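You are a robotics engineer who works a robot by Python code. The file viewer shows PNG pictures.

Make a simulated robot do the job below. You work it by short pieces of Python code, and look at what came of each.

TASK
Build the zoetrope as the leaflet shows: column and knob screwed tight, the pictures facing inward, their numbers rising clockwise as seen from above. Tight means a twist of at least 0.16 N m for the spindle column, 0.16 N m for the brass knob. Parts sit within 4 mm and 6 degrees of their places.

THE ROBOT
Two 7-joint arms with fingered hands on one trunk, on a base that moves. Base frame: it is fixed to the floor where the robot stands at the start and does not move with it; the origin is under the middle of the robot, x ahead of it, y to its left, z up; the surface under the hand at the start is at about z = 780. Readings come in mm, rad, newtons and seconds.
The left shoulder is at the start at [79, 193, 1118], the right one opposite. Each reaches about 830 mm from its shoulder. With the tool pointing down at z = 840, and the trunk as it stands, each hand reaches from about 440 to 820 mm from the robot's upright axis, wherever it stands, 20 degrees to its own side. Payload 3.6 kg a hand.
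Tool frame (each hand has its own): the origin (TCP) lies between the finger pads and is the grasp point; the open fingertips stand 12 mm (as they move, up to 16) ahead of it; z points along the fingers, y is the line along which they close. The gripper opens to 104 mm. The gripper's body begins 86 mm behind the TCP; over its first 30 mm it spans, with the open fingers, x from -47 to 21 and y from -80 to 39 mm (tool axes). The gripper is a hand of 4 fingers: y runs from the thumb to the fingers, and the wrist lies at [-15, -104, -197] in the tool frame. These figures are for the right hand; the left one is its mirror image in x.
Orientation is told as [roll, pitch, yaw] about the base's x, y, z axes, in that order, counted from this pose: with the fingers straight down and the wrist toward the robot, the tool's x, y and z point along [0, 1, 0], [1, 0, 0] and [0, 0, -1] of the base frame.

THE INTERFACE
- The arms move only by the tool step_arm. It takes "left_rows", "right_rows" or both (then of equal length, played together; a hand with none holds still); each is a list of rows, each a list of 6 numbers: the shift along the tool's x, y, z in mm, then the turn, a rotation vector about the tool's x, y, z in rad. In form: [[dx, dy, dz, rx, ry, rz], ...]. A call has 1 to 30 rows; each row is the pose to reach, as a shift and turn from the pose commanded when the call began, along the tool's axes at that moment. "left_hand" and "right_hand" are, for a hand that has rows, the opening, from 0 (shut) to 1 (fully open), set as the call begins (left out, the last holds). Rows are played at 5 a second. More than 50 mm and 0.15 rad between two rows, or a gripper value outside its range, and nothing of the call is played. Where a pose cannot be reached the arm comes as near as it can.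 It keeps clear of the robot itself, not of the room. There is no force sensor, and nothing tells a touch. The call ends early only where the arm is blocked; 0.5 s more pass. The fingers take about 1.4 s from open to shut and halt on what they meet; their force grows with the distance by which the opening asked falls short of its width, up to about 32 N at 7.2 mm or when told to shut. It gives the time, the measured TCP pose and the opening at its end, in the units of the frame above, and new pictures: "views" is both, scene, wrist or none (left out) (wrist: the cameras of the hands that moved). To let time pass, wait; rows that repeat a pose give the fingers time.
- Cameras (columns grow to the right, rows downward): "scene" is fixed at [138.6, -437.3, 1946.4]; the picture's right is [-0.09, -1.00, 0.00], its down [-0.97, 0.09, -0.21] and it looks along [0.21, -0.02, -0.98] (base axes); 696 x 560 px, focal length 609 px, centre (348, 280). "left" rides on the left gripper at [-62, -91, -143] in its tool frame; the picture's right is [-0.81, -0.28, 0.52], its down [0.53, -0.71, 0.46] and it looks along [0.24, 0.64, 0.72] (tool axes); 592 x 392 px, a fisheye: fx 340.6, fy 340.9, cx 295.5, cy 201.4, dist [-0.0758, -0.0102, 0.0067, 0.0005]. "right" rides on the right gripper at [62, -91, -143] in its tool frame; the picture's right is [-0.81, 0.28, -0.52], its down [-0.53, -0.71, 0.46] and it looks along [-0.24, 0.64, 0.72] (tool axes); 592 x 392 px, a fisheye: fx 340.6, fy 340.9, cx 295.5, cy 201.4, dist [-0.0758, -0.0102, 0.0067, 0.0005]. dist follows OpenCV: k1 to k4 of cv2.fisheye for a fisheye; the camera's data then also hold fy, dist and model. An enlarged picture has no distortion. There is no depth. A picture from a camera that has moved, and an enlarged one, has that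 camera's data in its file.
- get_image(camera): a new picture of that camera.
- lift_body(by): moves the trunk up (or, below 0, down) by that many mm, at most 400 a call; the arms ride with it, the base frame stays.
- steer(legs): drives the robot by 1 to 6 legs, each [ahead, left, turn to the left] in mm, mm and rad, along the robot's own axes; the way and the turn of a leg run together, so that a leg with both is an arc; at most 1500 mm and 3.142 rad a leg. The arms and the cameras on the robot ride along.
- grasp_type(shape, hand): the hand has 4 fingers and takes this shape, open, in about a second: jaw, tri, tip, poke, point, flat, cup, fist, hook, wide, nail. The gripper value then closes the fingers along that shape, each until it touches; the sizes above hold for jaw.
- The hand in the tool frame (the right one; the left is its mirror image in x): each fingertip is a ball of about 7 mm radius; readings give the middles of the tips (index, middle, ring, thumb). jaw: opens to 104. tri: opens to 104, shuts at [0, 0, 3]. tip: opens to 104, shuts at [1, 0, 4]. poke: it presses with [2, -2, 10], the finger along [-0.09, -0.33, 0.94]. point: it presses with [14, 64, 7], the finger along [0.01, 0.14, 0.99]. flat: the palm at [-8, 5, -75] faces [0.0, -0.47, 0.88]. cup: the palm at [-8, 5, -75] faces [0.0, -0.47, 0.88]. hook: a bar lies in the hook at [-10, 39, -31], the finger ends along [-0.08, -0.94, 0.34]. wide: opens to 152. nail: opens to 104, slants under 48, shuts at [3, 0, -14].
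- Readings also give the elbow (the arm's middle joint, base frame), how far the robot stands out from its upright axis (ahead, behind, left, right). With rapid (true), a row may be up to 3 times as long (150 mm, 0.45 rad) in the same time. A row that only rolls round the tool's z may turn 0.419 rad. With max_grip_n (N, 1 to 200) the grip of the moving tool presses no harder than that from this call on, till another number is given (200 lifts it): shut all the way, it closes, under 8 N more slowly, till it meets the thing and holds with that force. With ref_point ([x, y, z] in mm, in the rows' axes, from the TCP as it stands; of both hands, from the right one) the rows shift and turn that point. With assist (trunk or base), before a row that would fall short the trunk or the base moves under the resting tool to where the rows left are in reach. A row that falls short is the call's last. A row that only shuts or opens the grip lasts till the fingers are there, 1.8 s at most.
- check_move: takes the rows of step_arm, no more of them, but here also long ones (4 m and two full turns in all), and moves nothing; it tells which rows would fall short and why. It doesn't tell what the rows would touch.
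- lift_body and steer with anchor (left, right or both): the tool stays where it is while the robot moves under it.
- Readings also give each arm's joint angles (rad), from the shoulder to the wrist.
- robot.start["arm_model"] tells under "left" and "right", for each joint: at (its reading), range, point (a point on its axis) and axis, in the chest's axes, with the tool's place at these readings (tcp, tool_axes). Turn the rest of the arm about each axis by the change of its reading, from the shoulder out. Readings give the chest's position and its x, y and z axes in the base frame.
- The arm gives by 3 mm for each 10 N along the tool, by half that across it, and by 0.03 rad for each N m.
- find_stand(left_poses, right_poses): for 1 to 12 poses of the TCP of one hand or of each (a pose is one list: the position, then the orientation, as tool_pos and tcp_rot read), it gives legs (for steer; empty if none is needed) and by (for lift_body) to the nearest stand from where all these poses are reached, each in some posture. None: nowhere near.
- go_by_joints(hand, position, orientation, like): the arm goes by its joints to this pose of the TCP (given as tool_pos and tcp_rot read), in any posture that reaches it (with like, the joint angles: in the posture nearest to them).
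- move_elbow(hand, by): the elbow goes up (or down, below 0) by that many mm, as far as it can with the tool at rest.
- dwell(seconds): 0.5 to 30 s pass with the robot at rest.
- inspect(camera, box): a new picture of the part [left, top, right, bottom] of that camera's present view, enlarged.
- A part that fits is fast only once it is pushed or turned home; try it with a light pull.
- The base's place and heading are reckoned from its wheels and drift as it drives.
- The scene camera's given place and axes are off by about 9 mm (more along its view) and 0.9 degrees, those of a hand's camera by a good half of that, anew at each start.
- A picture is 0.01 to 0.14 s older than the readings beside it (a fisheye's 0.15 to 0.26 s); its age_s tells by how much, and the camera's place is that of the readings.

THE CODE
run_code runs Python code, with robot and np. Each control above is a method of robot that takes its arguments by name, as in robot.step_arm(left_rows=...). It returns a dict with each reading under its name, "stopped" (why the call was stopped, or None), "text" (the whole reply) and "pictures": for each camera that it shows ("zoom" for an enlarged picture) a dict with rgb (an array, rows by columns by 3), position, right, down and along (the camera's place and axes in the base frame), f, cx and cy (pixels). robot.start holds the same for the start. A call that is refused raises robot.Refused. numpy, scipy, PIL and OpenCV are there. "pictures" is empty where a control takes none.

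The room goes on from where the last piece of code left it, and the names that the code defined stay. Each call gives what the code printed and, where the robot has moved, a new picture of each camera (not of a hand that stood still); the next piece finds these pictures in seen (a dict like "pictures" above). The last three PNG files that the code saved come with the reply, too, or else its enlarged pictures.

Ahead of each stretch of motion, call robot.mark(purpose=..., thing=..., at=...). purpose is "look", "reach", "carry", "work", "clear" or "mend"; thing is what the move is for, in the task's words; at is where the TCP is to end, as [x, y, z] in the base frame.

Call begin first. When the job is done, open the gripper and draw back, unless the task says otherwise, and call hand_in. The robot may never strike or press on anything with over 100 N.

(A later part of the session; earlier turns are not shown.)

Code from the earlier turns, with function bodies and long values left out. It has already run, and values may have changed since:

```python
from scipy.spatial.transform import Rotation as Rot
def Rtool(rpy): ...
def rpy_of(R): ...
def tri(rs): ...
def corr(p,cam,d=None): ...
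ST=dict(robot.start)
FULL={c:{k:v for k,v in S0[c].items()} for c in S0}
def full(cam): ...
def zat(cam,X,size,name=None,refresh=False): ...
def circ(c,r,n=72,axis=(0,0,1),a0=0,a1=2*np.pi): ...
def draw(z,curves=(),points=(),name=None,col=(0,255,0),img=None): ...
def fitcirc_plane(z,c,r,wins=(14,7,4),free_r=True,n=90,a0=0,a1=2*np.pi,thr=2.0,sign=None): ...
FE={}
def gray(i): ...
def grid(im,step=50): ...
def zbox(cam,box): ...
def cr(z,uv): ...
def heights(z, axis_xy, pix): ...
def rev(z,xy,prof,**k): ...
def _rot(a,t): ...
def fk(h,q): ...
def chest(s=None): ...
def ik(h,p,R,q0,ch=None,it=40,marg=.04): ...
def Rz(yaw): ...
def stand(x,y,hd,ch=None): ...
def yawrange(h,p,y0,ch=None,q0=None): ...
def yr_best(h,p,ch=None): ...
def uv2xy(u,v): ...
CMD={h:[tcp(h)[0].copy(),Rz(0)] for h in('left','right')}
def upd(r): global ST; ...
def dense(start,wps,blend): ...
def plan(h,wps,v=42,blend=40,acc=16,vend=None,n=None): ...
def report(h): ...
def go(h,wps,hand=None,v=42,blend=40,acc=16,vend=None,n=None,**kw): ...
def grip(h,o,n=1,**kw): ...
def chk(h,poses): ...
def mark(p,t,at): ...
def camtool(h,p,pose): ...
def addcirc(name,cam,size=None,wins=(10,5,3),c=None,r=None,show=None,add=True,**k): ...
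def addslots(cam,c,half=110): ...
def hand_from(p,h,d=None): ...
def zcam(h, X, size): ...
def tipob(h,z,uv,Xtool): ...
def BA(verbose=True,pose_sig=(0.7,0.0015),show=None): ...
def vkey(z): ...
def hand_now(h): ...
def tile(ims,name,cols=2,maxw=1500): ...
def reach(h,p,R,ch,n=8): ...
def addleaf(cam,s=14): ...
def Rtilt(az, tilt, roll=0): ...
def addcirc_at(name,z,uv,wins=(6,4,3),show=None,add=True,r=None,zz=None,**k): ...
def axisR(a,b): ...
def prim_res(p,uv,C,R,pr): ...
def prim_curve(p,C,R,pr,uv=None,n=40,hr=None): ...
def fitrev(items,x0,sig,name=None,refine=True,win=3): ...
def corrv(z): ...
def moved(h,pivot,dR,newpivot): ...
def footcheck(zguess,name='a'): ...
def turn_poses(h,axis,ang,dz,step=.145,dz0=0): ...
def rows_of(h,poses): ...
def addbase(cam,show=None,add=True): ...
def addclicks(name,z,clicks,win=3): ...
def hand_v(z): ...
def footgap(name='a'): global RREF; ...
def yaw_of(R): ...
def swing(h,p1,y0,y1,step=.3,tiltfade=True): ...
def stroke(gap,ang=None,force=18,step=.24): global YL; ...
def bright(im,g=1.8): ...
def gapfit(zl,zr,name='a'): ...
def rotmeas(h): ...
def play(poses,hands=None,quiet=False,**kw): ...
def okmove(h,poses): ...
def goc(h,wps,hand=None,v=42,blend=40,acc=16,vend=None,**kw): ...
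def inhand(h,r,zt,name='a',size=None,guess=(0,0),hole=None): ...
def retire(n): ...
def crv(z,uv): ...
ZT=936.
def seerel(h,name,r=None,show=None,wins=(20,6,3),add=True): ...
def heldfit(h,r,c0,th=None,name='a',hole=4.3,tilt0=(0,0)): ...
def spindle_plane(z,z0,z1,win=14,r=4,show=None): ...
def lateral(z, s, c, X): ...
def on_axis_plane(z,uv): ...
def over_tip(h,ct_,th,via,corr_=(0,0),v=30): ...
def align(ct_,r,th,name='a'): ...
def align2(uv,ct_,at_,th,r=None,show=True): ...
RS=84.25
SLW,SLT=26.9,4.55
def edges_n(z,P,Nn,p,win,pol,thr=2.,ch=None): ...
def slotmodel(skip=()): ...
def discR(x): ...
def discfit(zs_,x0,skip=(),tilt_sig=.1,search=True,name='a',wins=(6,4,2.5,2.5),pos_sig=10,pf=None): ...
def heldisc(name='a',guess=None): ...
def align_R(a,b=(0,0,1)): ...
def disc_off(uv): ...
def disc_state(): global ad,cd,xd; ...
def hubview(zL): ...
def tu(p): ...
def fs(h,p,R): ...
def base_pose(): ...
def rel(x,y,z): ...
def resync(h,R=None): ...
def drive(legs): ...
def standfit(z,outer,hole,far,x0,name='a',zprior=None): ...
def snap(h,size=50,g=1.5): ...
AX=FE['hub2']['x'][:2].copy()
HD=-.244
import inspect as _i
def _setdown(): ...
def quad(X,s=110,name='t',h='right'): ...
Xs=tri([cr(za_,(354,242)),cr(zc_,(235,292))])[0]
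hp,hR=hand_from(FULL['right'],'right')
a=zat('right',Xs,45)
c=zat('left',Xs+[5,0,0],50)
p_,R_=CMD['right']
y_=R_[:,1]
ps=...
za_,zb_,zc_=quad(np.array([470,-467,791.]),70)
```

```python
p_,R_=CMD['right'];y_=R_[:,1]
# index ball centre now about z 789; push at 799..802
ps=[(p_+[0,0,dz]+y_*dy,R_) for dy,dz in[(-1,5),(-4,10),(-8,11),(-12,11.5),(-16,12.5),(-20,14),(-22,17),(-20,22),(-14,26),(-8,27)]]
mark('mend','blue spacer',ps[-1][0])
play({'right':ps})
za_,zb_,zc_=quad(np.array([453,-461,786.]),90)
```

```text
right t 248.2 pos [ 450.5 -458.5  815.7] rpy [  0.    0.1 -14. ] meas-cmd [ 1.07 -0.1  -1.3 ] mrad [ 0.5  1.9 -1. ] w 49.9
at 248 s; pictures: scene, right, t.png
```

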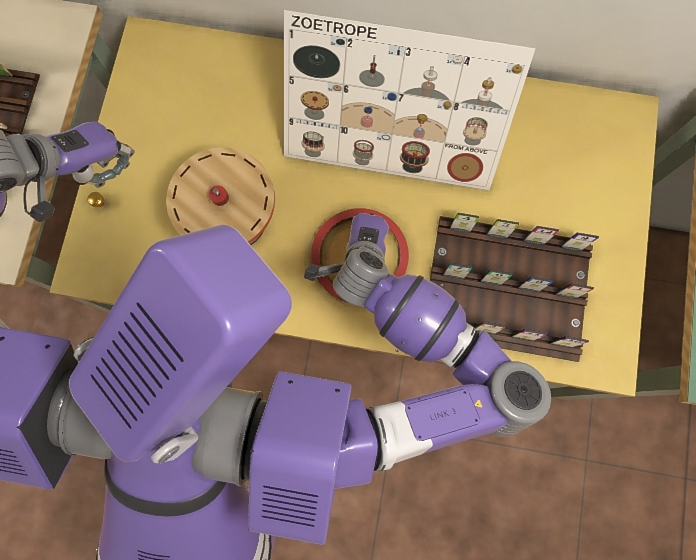

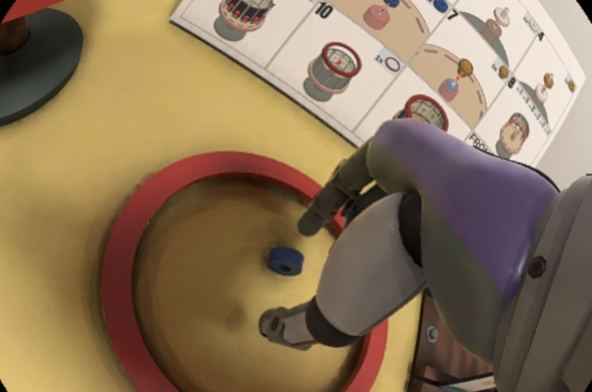

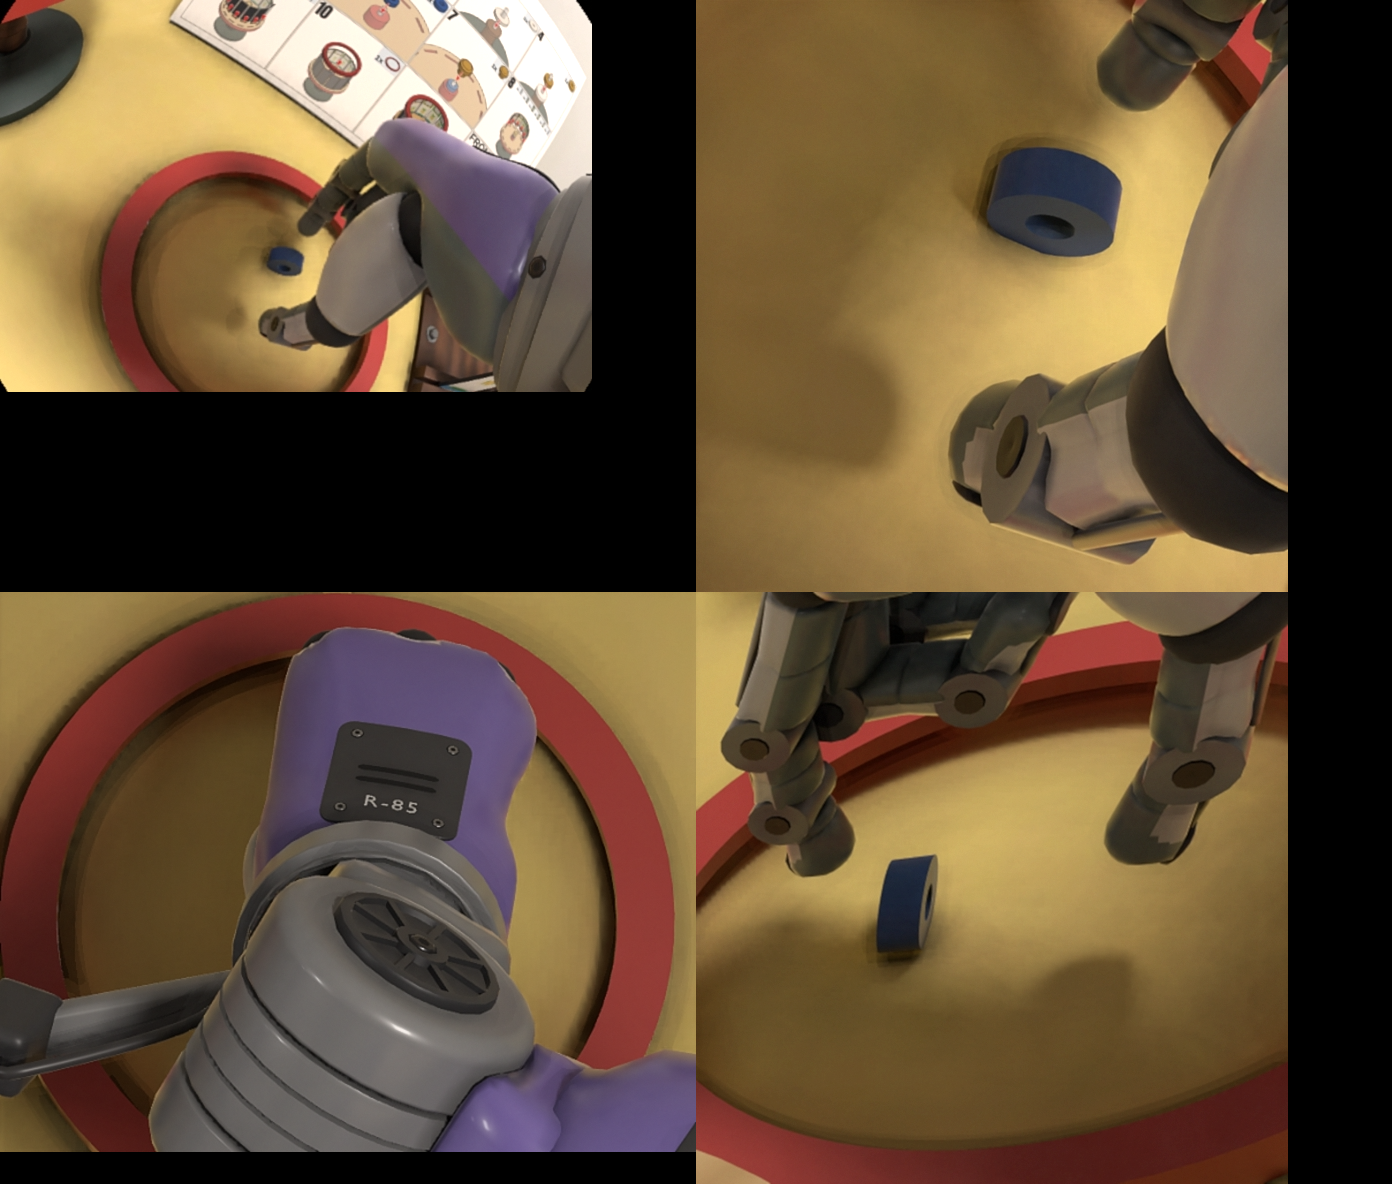

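```python
Xs2,e_=tri([cr(za_,(354,226)),cr(zc_,(233,310))]);print(Xs2,e_)
hp,hR=hand_from(FULL['right'],'right');print('in tool',hR.T@(Xs2-hp),hp,ST['right_fingertips'])
a=zat('right',Xs2,40);c=zat('left',Xs2+[5,0,0],40);tile([bright(a['rgb'],2),bright(c['rgb'],2)],'t')
```

```text
[ 459.39 -464.88  791.26] [1.1, 1.1]
in tool [-3.82 10.6  26.18] [ 450.06 -458.66  817.46] [[0.9, 33.4, 4.1], [-7.5, -3.4, -46.9], [-26.0, -7.0, -54.7], [-0.4, -32.6, 2.9]]
at 248 s; pictures: t.png
```

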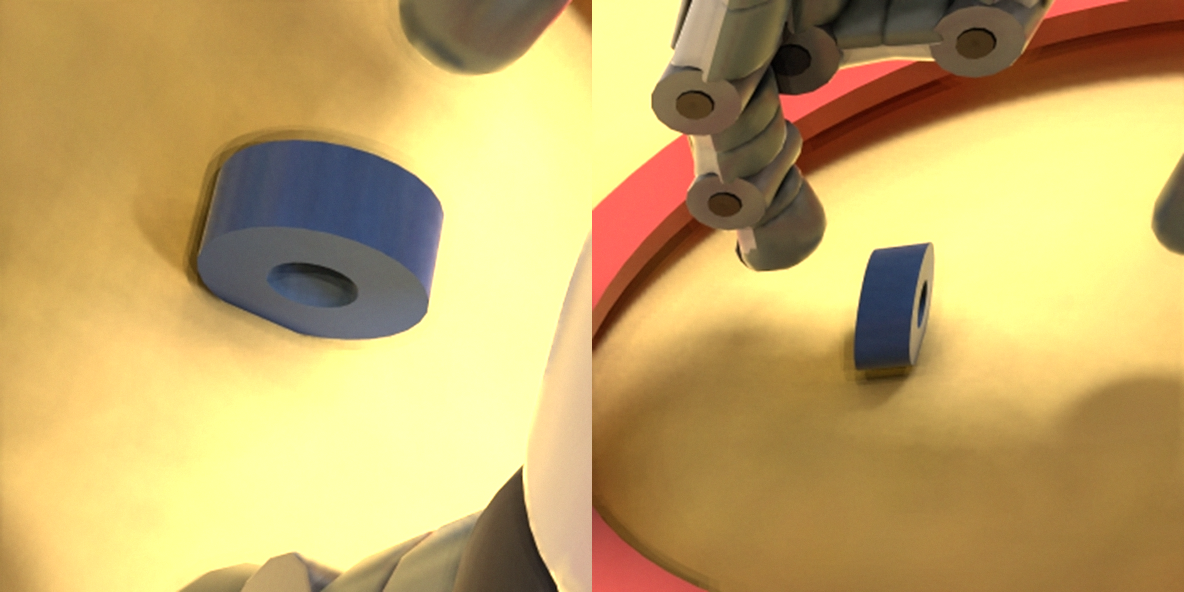

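```python
p_,R_=CMD['right'];y_=R_[:,1];x_=R_[:,0]
ps=[(np.r_[(p_+y_*dy+x_*dx)[:2],z_],R_) for dx,dy,z_ in[(-2,1,811),(-3.8,1,804),(-3.8,-1,800.7),(-3.8,-6,800.5),(-3.8,-11,802),(-3.8,-16,803),(-3.8,-22,803.5),(-3.8,-27,804),(-3.8,-28,808),(-4.5,-23,814),(-5.5,-12,817),(-6,-3,817),(-6,0,817)]]
mark('mend','blue spacer',ps[-1][0])
play({'right':ps})
za_,zb_,zc_=quad(np.array([449,-462,786.]),90)
```

```text
right t 251.1 pos [ 448.4 -462.5  816.3] rpy [  0.    0.1 -14. ] meas-cmd [ 0.42  1.72 -0.7 ] mrad [ 0.5  1.9 -1. ] w 49.9
at 251 s; pictures: scene, right, t.png
```

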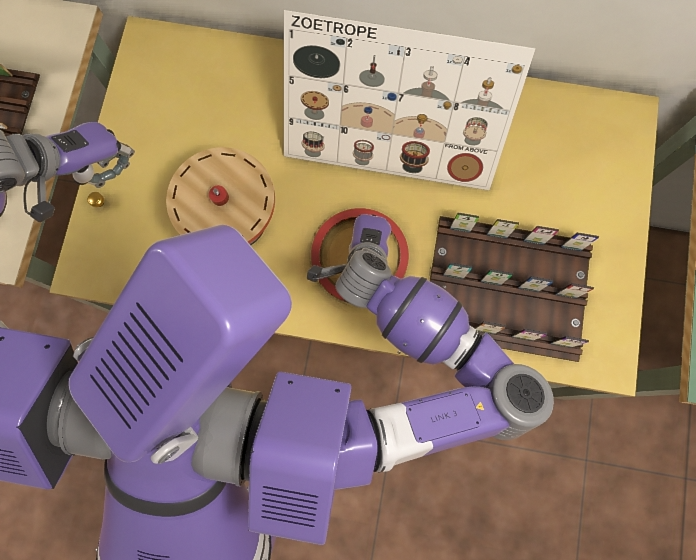

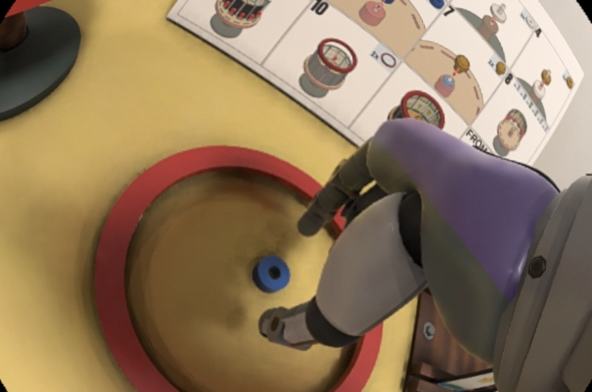

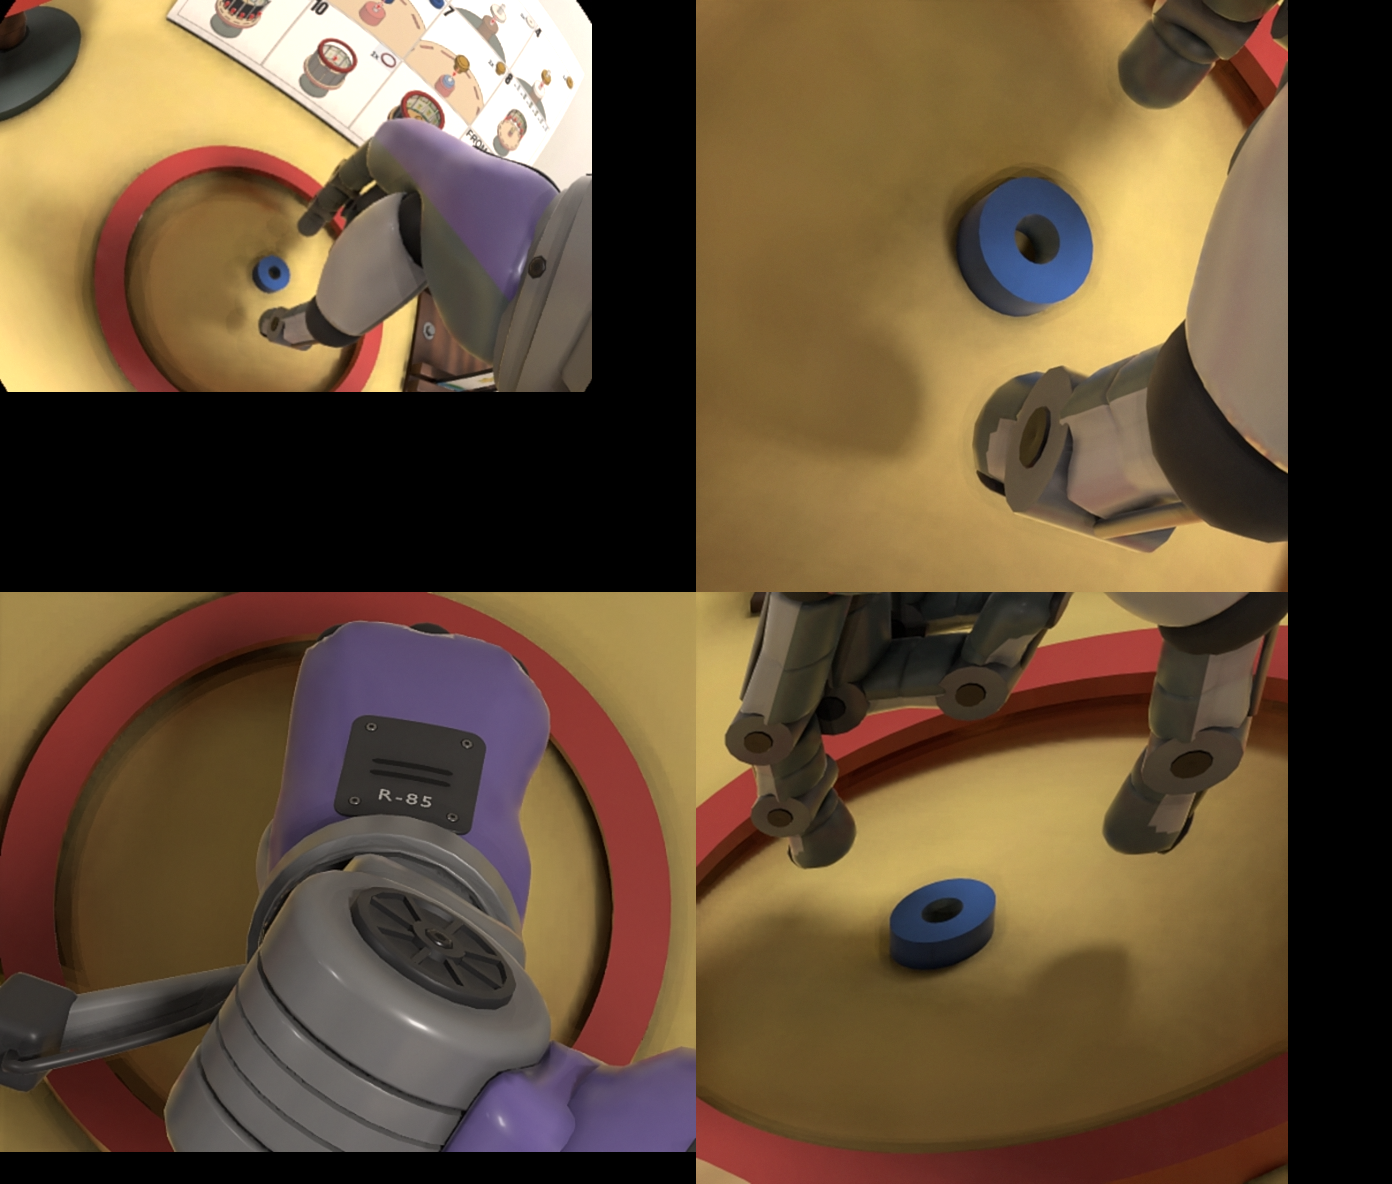

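```python
mark('mend','blue spacer',CMD['right'][0])
upd(robot.grasp_type(shape='nail',hand='right'))
print(ST['right_fingertips'],ST['right_width'])
for c in('right','left'): full(c)
Xs3,e_=tri([cr(za_,(341,239)),cr(zc_,(247,318))]);print(Xs3,e_)
a=zat('right',Xs3,44);c=zat('left',Xs3,44)
ca,ra,_=fitcirc_plane(a,Xs3,11,wins=(20,6,3),thr=1.5);ca2,ra2,_=fitcirc_plane(a,ca,4.3,wins=(8,3),thr=1.5)
cc,rc,_=fitcirc_plane(c,Xs3,4.3,wins=(14,6,3),thr=1.5)
print(ca,ra,ca2,ra2,cc,rc)
oa=corr(a,'right')['position'];oc=corr(c,'left')['position'];un=lambda v:v/np.linalg.norm(v)
XS,e_=tri([(oa,un(ca2-oa)),(oc,un(cc-oc))]);print(XS,e_)
hp,hR=hand_from(FULL['right'],'right');print('in tool',hR.T@(XS-hp),hp-CMD['right'][0])
tile([draw(a,[circ(ca,ra),circ(ca2,ra2)]),draw(c,[circ(cc,rc),circ(cc,11)])],'t')
```

```text
[[0.5, 58.0, 1.5], [-7.5, -3.4, -46.9], [-26.0, -7.0, -54.7], [0.8, -59.4, 1.9]] 99.2
[ 452.35 -463.76  790.13] [1.1, 1.1]
[ 451.29 -464.6   790.13] 10.966244699764774 [ 451.29 -464.61  790.13] 4.355775662569164 [ 451.75 -462.84  790.13] 4.3030469158637645
[ 452.02 -465.5   787.98] [0.2, 0.2]
in tool [-1.33  5.25 30.03] [-0.74  1.28  1.01]
at 252 s; pictures: scene, right, t.png
```

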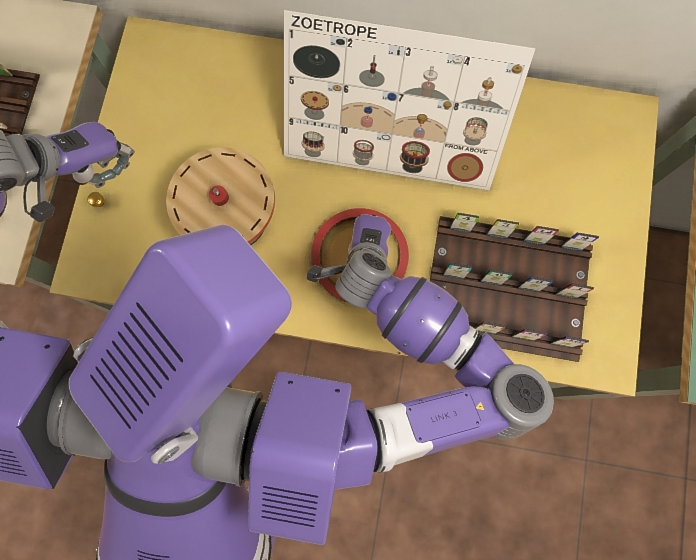

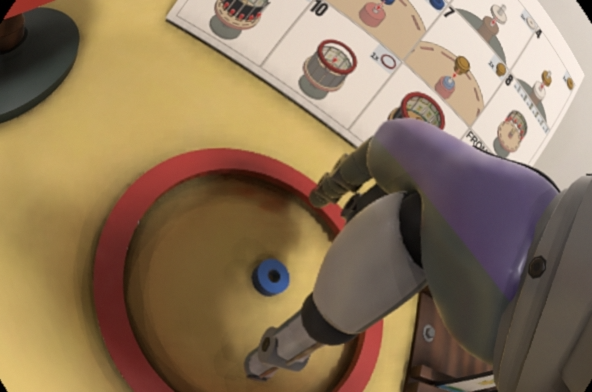

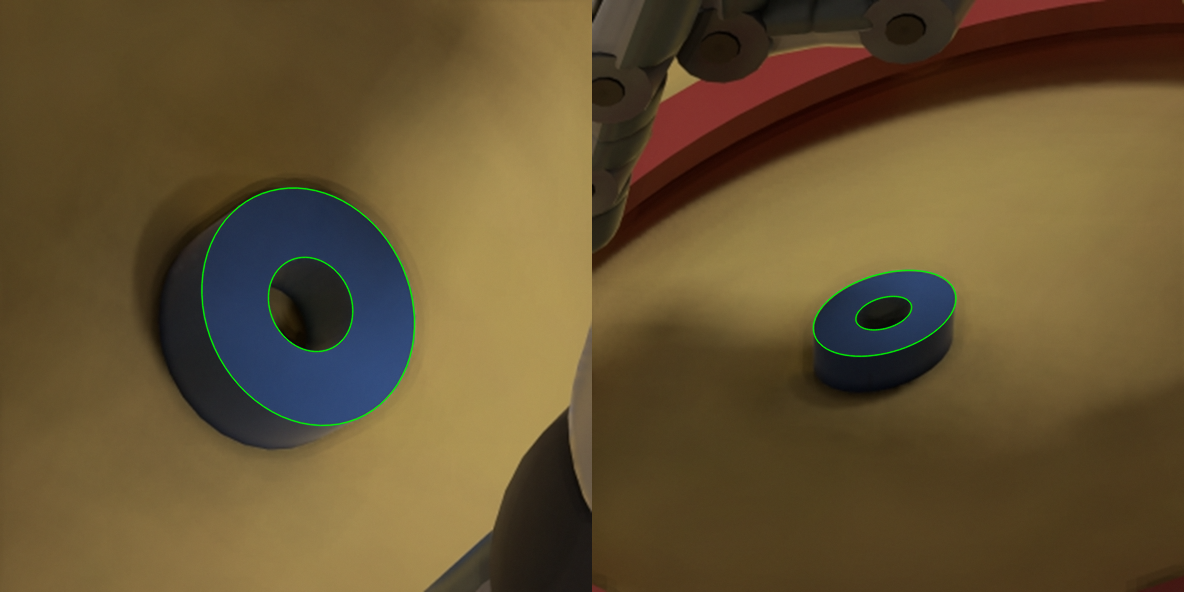

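```python
p_,R_=CMD['right'];ct=hR.T@(ca-hp);print(ct)
tgt=p_+R_@(ct-[2.3,0,0]);tgt[2]=p_[2]-(ct[2]+9)+6   # table at tool z=+6
mark('mend','blue spacer',tgt)
ps=[(p_+(tgt-p_)*[s1,s1,s2],R_) for s1,s2 in[(.3,.03),(.7,.12),(1,.3),(1,.55),(1,.8),(1,.95),(1,1)]]
play({'right':ps},{'right':.31})
print(ST['right_fingertips'])
def flatfit(h,X,r,size=50,wins=(25,8,3)):
    full(h);hp,hR=hand_from(FULL[h],h);a=zat(h,X,size);c,rr,e=fitcirc_plane(a,X,r,wins=wins,thr=1.5)
    o=corr(a,h)['position'];c2=o+(c-o)*r/rr;print('top in tool',hR.T@(c2-hp),'r',round(rr,2),len(e),'hp-cmd',hp-CMD[h][0]);return hR.T@(c2-hp),draw(a,[circ(c,rr),circ(c,4.3*rr/r)],img=bright(a['rgb'],1.6))
ct,im=flatfit('right',ca,10.96,60);full('left');c=zat('left',ca,70);tile([im,bright(c['rgb'],1.8)],'t')
```

```text
[-0.63  4.33 27.87]
right t 253.9 pos [ 451.8 -467.6  786.1] rpy [  0.   0. -14.] meas-cmd [ 0.33  0.51 -0.03] mrad [ 0.  0. -1.] w 31.3
[[2.4, 21.7, -14.0], [-7.5, -3.4, -46.9], [-26.0, -7.0, -54.7], [0.7, -22.5, -15.6]]
top in tool [ 3.77 -1.13 -1.93] r 10.93 84 hp-cmd [-0.82  0.66  1.72]
at 254 s; pictures: scene, right, t.png
```

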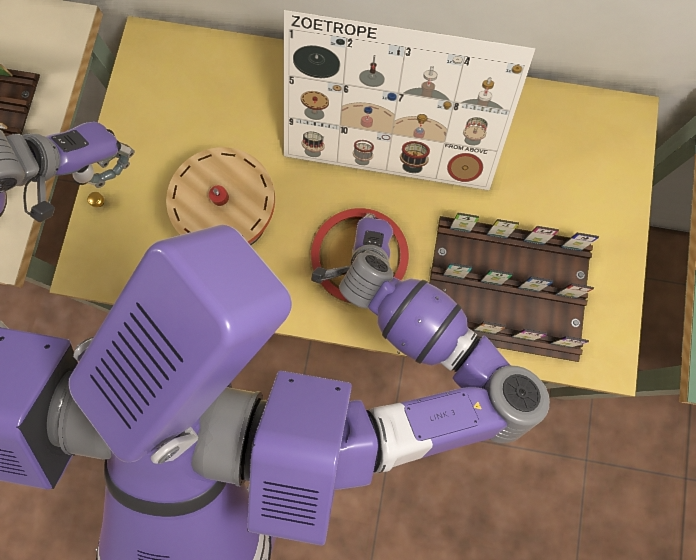

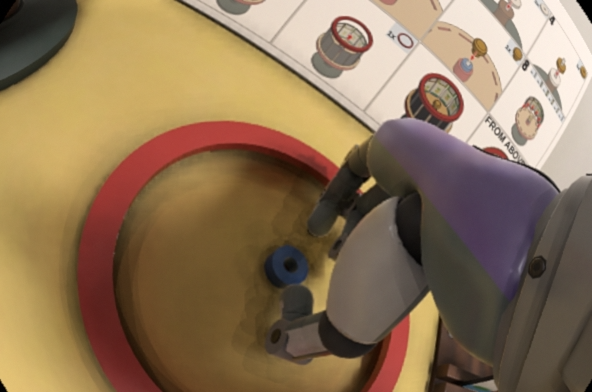

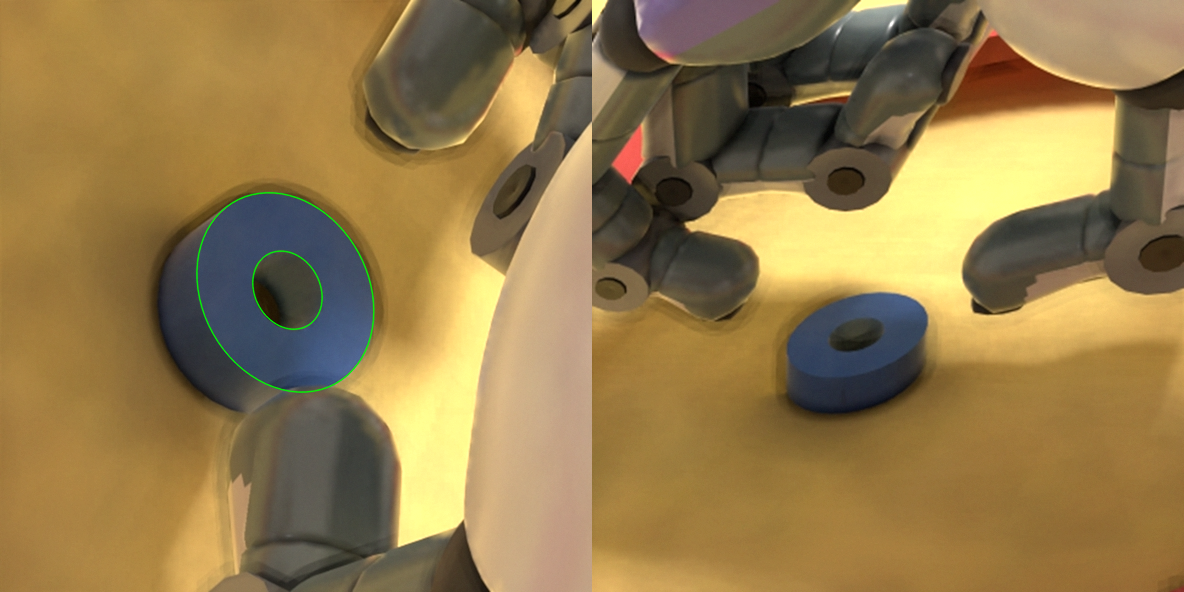

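```python
p_,R_=CMD['right']
tgt=p_+R_@np.array([ct[0]-2.0,ct[1]+.5,ct[2]+9+7.6])
mark('mend','blue spacer',tgt)
ps=[(p_+(tgt-p_)*[s1,s1,s2],R_) for s1,s2 in[(.6,.25),(1,.6),(1,.9),(1,1)]]
play({'right':ps})
print(ST['right_fingertips'])
ct,im0=flatfit('right',ca,10.96,60,wins=(14,6,3))
grip('right',0,n=6,max_grip_n=5);print(ST['right_fingertips'])
ct,im=flatfit('right',ca,10.96,60,wins=(14,6,3));full('left');c=zat('left',ca,70);tile([im0,im,bright(c['rgb'],1.8)],'t',3)
```

```text
right t 255.0 pos [ 451.6 -465.6  772.4] rpy [ -0.1  -0.1 -14.1] meas-cmd [0.32 0.64 0.94] mrad [-1.5 -1.7 -2. ] w 32.9
[[1.0, 23.0, -14.8], [-7.5, -3.4, -46.9], [-26.0, -7.0, -54.7], [0.2, -23.7, -15.4]]
top in tool [  1.65   0.01 -16.09] r 10.94 86 hp-cmd [-0.4  -0.27  2.4 ]
right t 256.7 pos [ 451.9 -466.   772.6] rpy [  0.1  -0.2 -14.1] meas-cmd [0.62 0.24 1.14] mrad [-0.  -4.1 -2. ] w 17.1
[[3.4, 15.0, -14.0], [-8.0, -4.2, -53.1], [-24.6, -6.9, -60.8], [2.8, -15.7, -15.1]]
top in tool [  2.13   0.41 -15.71] r 10.93 58 hp-cmd [-0.02 -0.67  2.65]
tile scale 0.8446
at 257 s; pictures: scene, right, t.png
```

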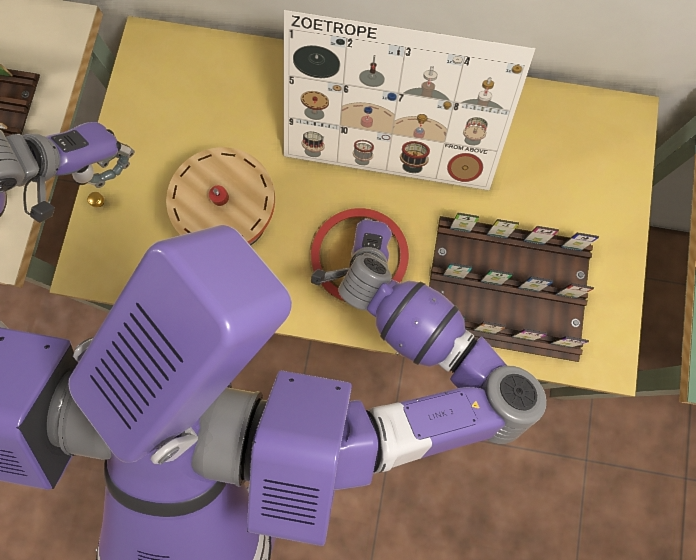

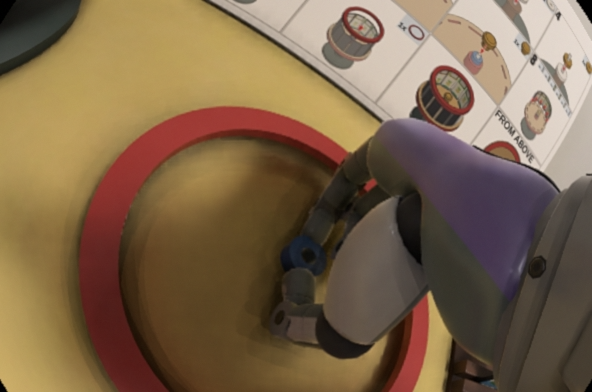

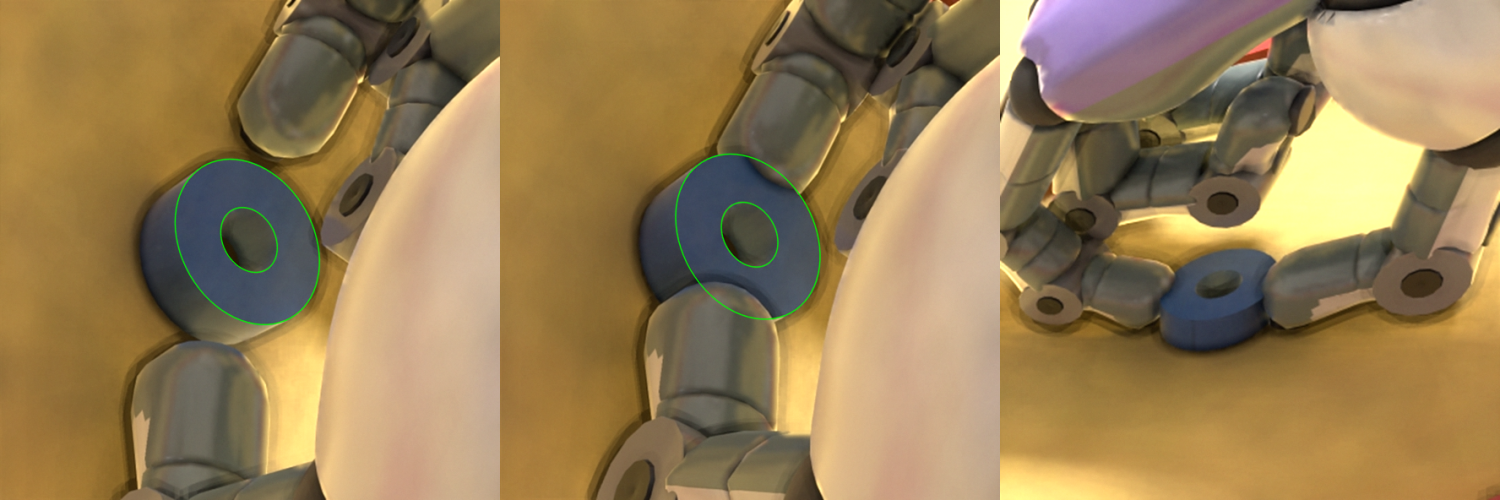

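```python
p_,R_=CMD['right']
mark('carry','blue spacer',p_+[0,0,26])
play({'right':[(p_+[0,0,d],R_) for d in(3,10,18,26)]});print(ST['right_fingertips'])
ct,at,im=heldfit('right',11,[2.1,.4,-15.7],th=None,name=None);full('left');hp,hR=hand_from(FULL['right'],'right');c=zat('left',hp+hR@ct,60);tile([bright(im,1.6),bright(c['rgb'],1.8)],'t')
```

```text
right t 258.0 pos [ 450.2 -465.9  796.4] rpy [  0.1  -0.1 -14. ] meas-cmd [-1.08  0.34 -1.06] mrad [ 0.7 -1.2  0. ] w 16.1
[[3.4, 15.0, -14.0], [-7.6, -2.6, -57.3], [-24.9, -5.2, -64.0], [2.8, -15.7, -15.1]]
top in tool [  2.24   0.56 -15.82] axis in tool (deg) [-1.24  2.88]
at 258 s; pictures: scene, right, t.png
```

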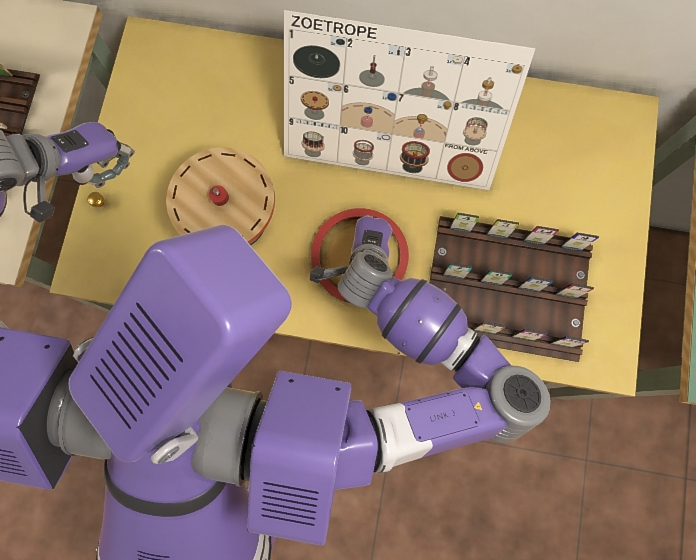

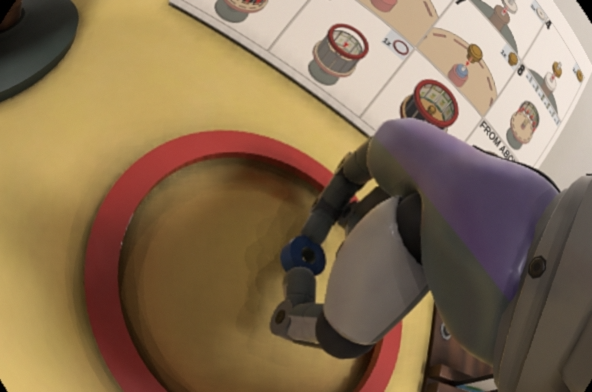

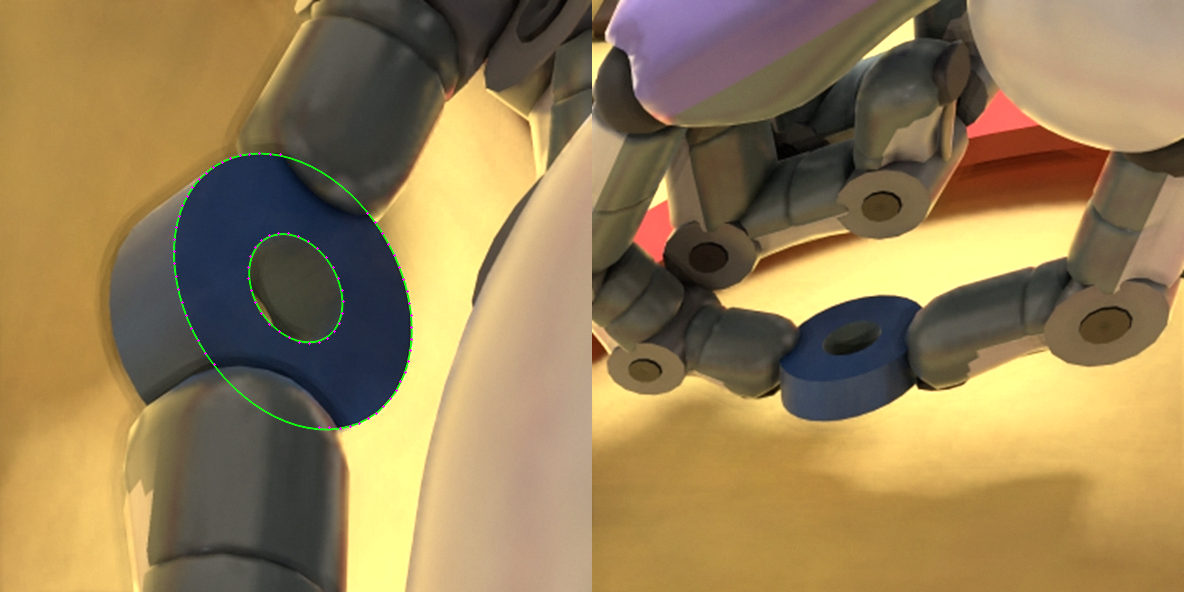

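```python
Rg=Rz(np.radians(-8));a_=Rg@at
Rg=Rot.from_rotvec(np.cross(a_,[0,0,1])*.7).as_matrix()@Rg;print(Rg@at)
bot=ct-at*9
pt=np.r_[AX,ZT+7]-Rg@bot-[0,0,1]
p_,R_=CMD['right']
wps=[(p_+[5,15,90],R_),(np.r_[pt[:2]+[-22,-60],pt[2]+14],Rg),(pt+[0,0,8],Rg),(pt,Rg)]
mark('carry','blue spacer',pt)
goc('right',wps,v=34,acc=9,blend=45,vend=4)
print(ST['right_fingertips'])
ct,at,im=heldfit('right',11,ct,th=None,name=None)
full('left');full('scene');X=np.r_[AX,ZT+2]
zl_=zat('left',X,60);zr_=zat('right',X,60);zs_=zat('scene',X,110)
tile([bright(im,1.6),bright(zr_['rgb'],1.6),bright(zl_['rgb'],1.6),zs_['rgb']],'t')
```

```text
[ 0.01 -0.01  1.  ]
right t 261.5 pos [ 535.5 -210.1  934.7] rpy [-1.1 -1.8 -8.1] meas-cmd [-1.49 -0.27 -0.5 ] mrad [-4.4  3.9 -2.8] w 15.3
[[3.4, 15.0, -14.0], [-7.6, -2.6, -57.3], [-24.9, -5.2, -64.0], [3.6, -17.6, -14.5]]
top in tool [  2.35  -0.25 -15.56] axis in tool (deg) [-0.87  0.4 ]
at 261 s; pictures: scene, right, t.png
```

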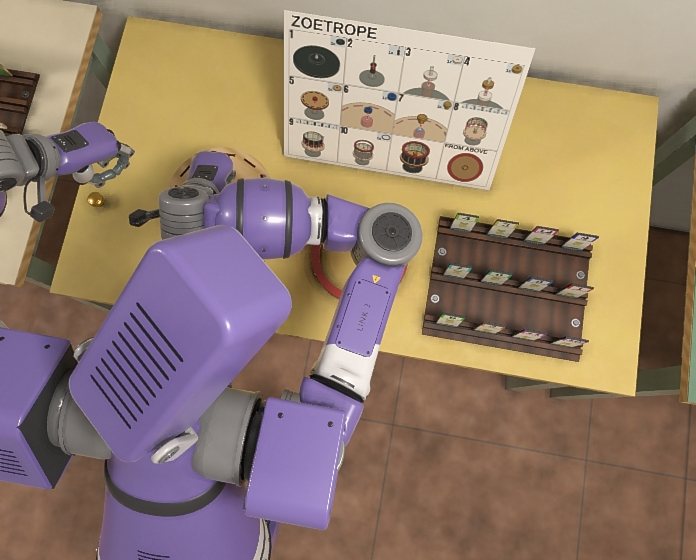

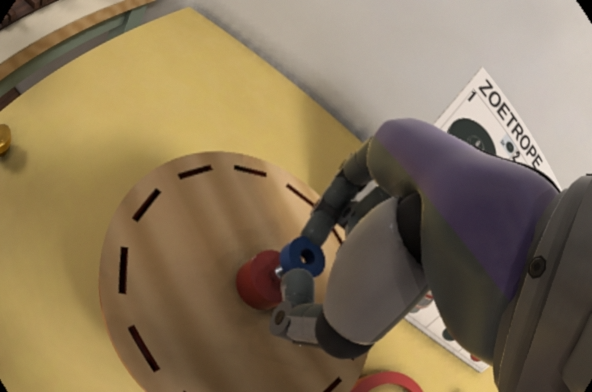

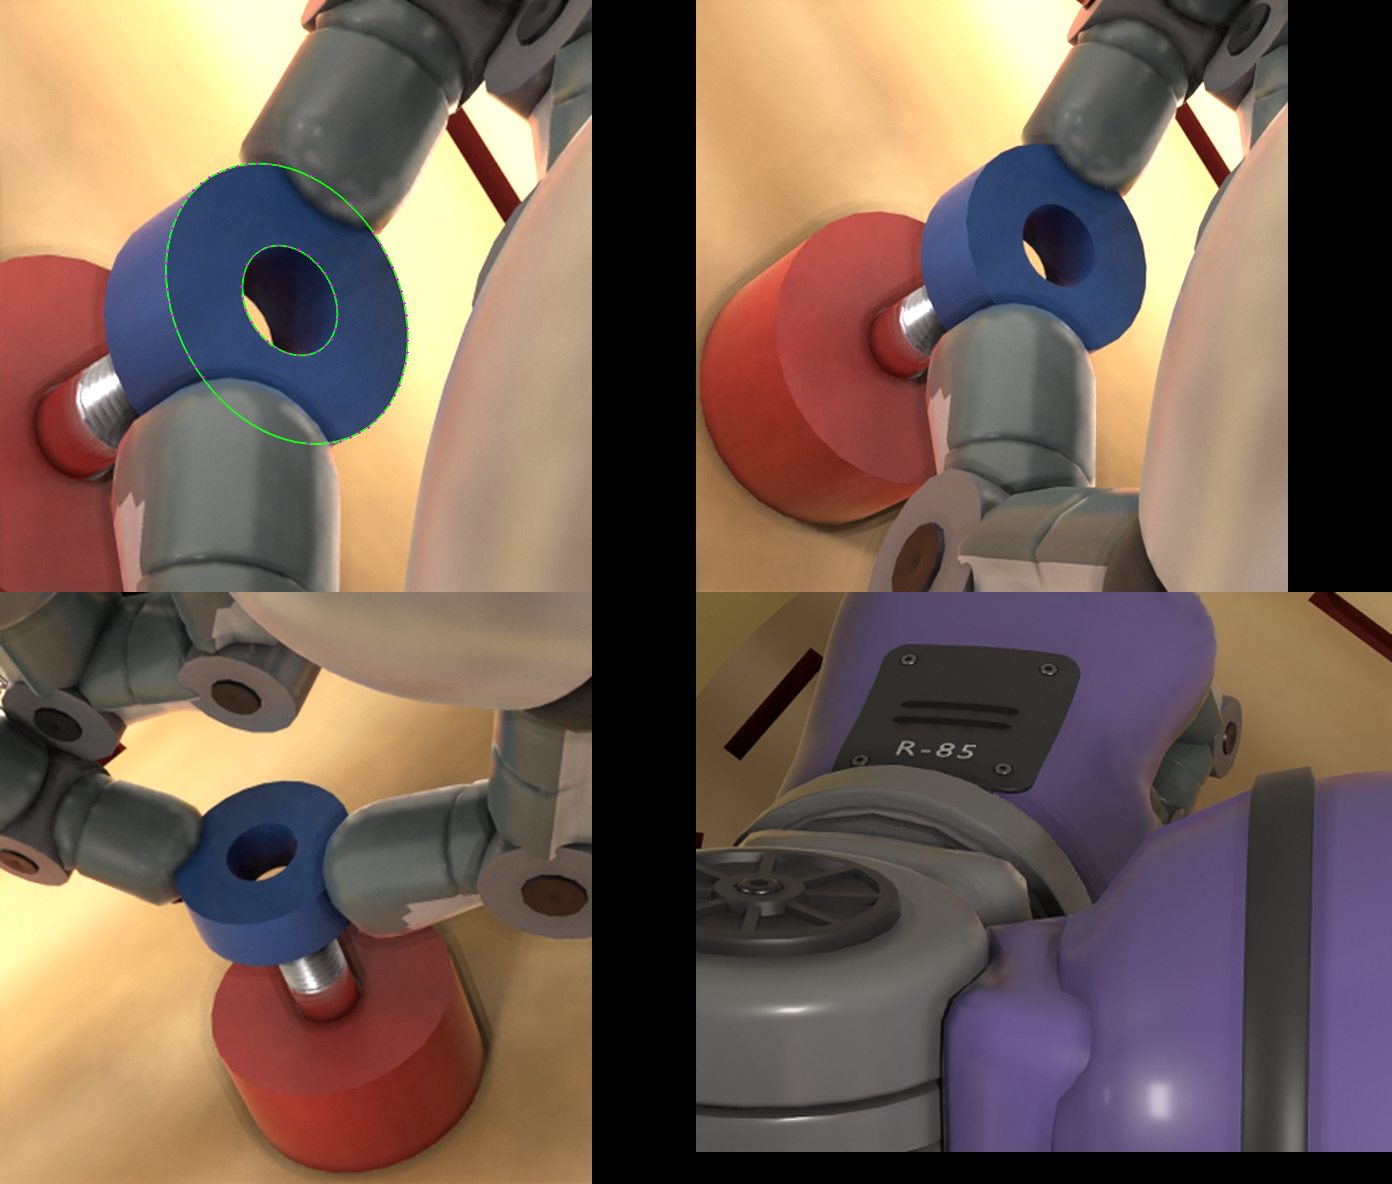

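```python
print(FE['hub2'],RS,SLW,SLT)
res={}
for cam in('right','left'):
    z=zat(cam,np.r_[AX,925],66);o=corr(z,cam)['position']
    c,r,e=fitcirc_plane(z,np.r_[AX,917.7],15.95,wins=(20,6,3),thr=1.)
    hp,hR=hand_from(FULL['right'],'right');T=hp+hR@ct
    c2,r2,e2=fitcirc_plane(z,T,4.3,wins=(16,6,3),thr=1.);c3,r3,e3=fitcirc_plane(z,c2,10.95,wins=(4,3,2),thr=1.)
    print(cam,'hub',c,r,len(e),'spacer',c2,r2,c3,r3,len(e3),'cam',o)
    res[cam]=(o,c,r,c3,r3,draw(z,[circ(c,r),circ(c2,r2),circ(c3,r3)],img=bright(z['rgb'],1.4)))
tile([res['right'][-1],res['left'][-1]],'t')
```

```text
{'t': 'c', 'x': array([ 537.21, -207.29,  917.66,   16.  ]), 'prior': (array([ 536.69, -207.44,  918.  ,   16.  ]), array([50.  , 50.  ,  0.7 ,  0.05])), 'sd': array([0.62, 0.64, 0.5 , 0.04])} 84.25 26.9 4.55
right hub [ 537.04 -207.46  917.7 ] 16.005265440457997 53 spacer [ 536.35 -206.52  951.16] 4.376897161652841 [ 536.36 -206.51  951.16] 10.998299315716679 65 cam [ 453.14 -131.23 1076.33]
left hub [ 536.28 -207.22  917.7 ] 15.996125469529124 61 spacer [ 535.8  -206.14  951.16] 4.373286773093189 [ 535.77 -206.12  951.16] 11.022453333519232 66 cam [ 433.87  -34.82 1169.03]
at 261 s; pictures: t.png
```

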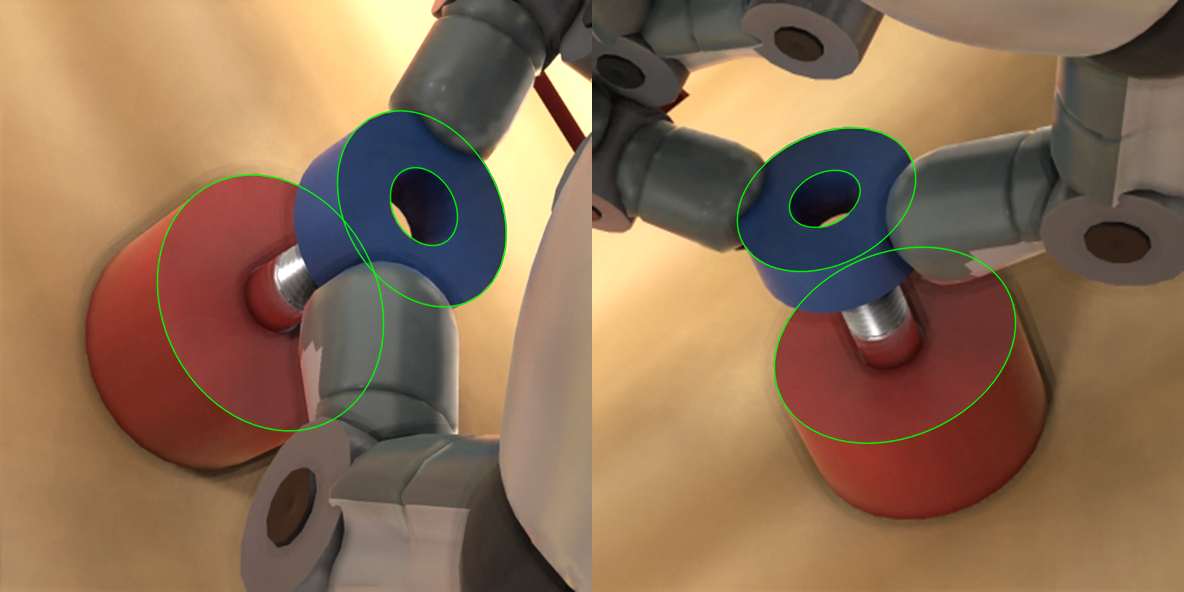

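```python
def spacer_off(ct,show=True):
    out=[];ims=[]
    for c_ in('right','left'): full(c_)
    ct,at,_=heldfit('right',11,ct,th=None,name=None);hp,hR=hand_from(FULL['right'],'right');T=hp+hR@ct;ax=hR@at
    for cam in('right','left'):
        z=zat(cam,np.r_[AX,925],66);o=corr(z,cam)['position']
        c,r,e=fitcirc_plane(z,np.r_[AX,917.7],16,wins=(12,6,3),thr=1.)
        c2,r2,e2=fitcirc_plane(z,T,4.35,wins=(12,6,3),thr=1.);c3,r3,e3=fitcirc_plane(z,c2,11,wins=(4,3,2),thr=1.)
        H=o+(c-o)*16/r;S=o+(c3-o)*11/r3-9*ax
        print(cam,'bottom - hub top',S-H,'r',round(r,2),round(r3,2),len(e),len(e3));out.append(S-H)
        ims.append(draw(z,[circ(c,r),circ(c3,r3)],img=bright(z['rgb'],1.4)))
    print('axis',np.degrees(ax[:2]))
    if show: tile(ims,'t')
    return ct,out,ax
hp,hR=hand_from(FULL['right'],'right');ax=hR@at;print(np.degrees(ax[:2]))
d=np.array([.65,-1.05,0])+9*np.r_[ax[:2],0];d[2]=-4.6
p_,R_=CMD['right'];mark('carry','blue spacer',p_+d)
play({'right':[(p_+d*[.6,.6,.4],R_),(p_+d*[1,1,.8],R_),(p_+d,R_)]})
ct,off,ax=spacer_off(ct)
```

```text
[-1.37  0.49]
right t 262.3 pos [ 537.3 -210.8  930.3] rpy [-1.1 -1.7 -8.1] meas-cmd [-0.13  0.   -0.3 ] mrad [-4.1  5.9 -2.8] w 15.3
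top in tool [  2.29  -0.15 -15.41] axis in tool (deg) [-0.6   0.87]
right bottom - hub top [ 4.18 -2.86 13.5 ] r 16.72 11.02 32 64
left bottom - hub top [ 1.04  0.49 20.99] r 16.0 11.05 62 69
axis [-0.88  0.57]
at 262 s; pictures: scene, right, t.png
```

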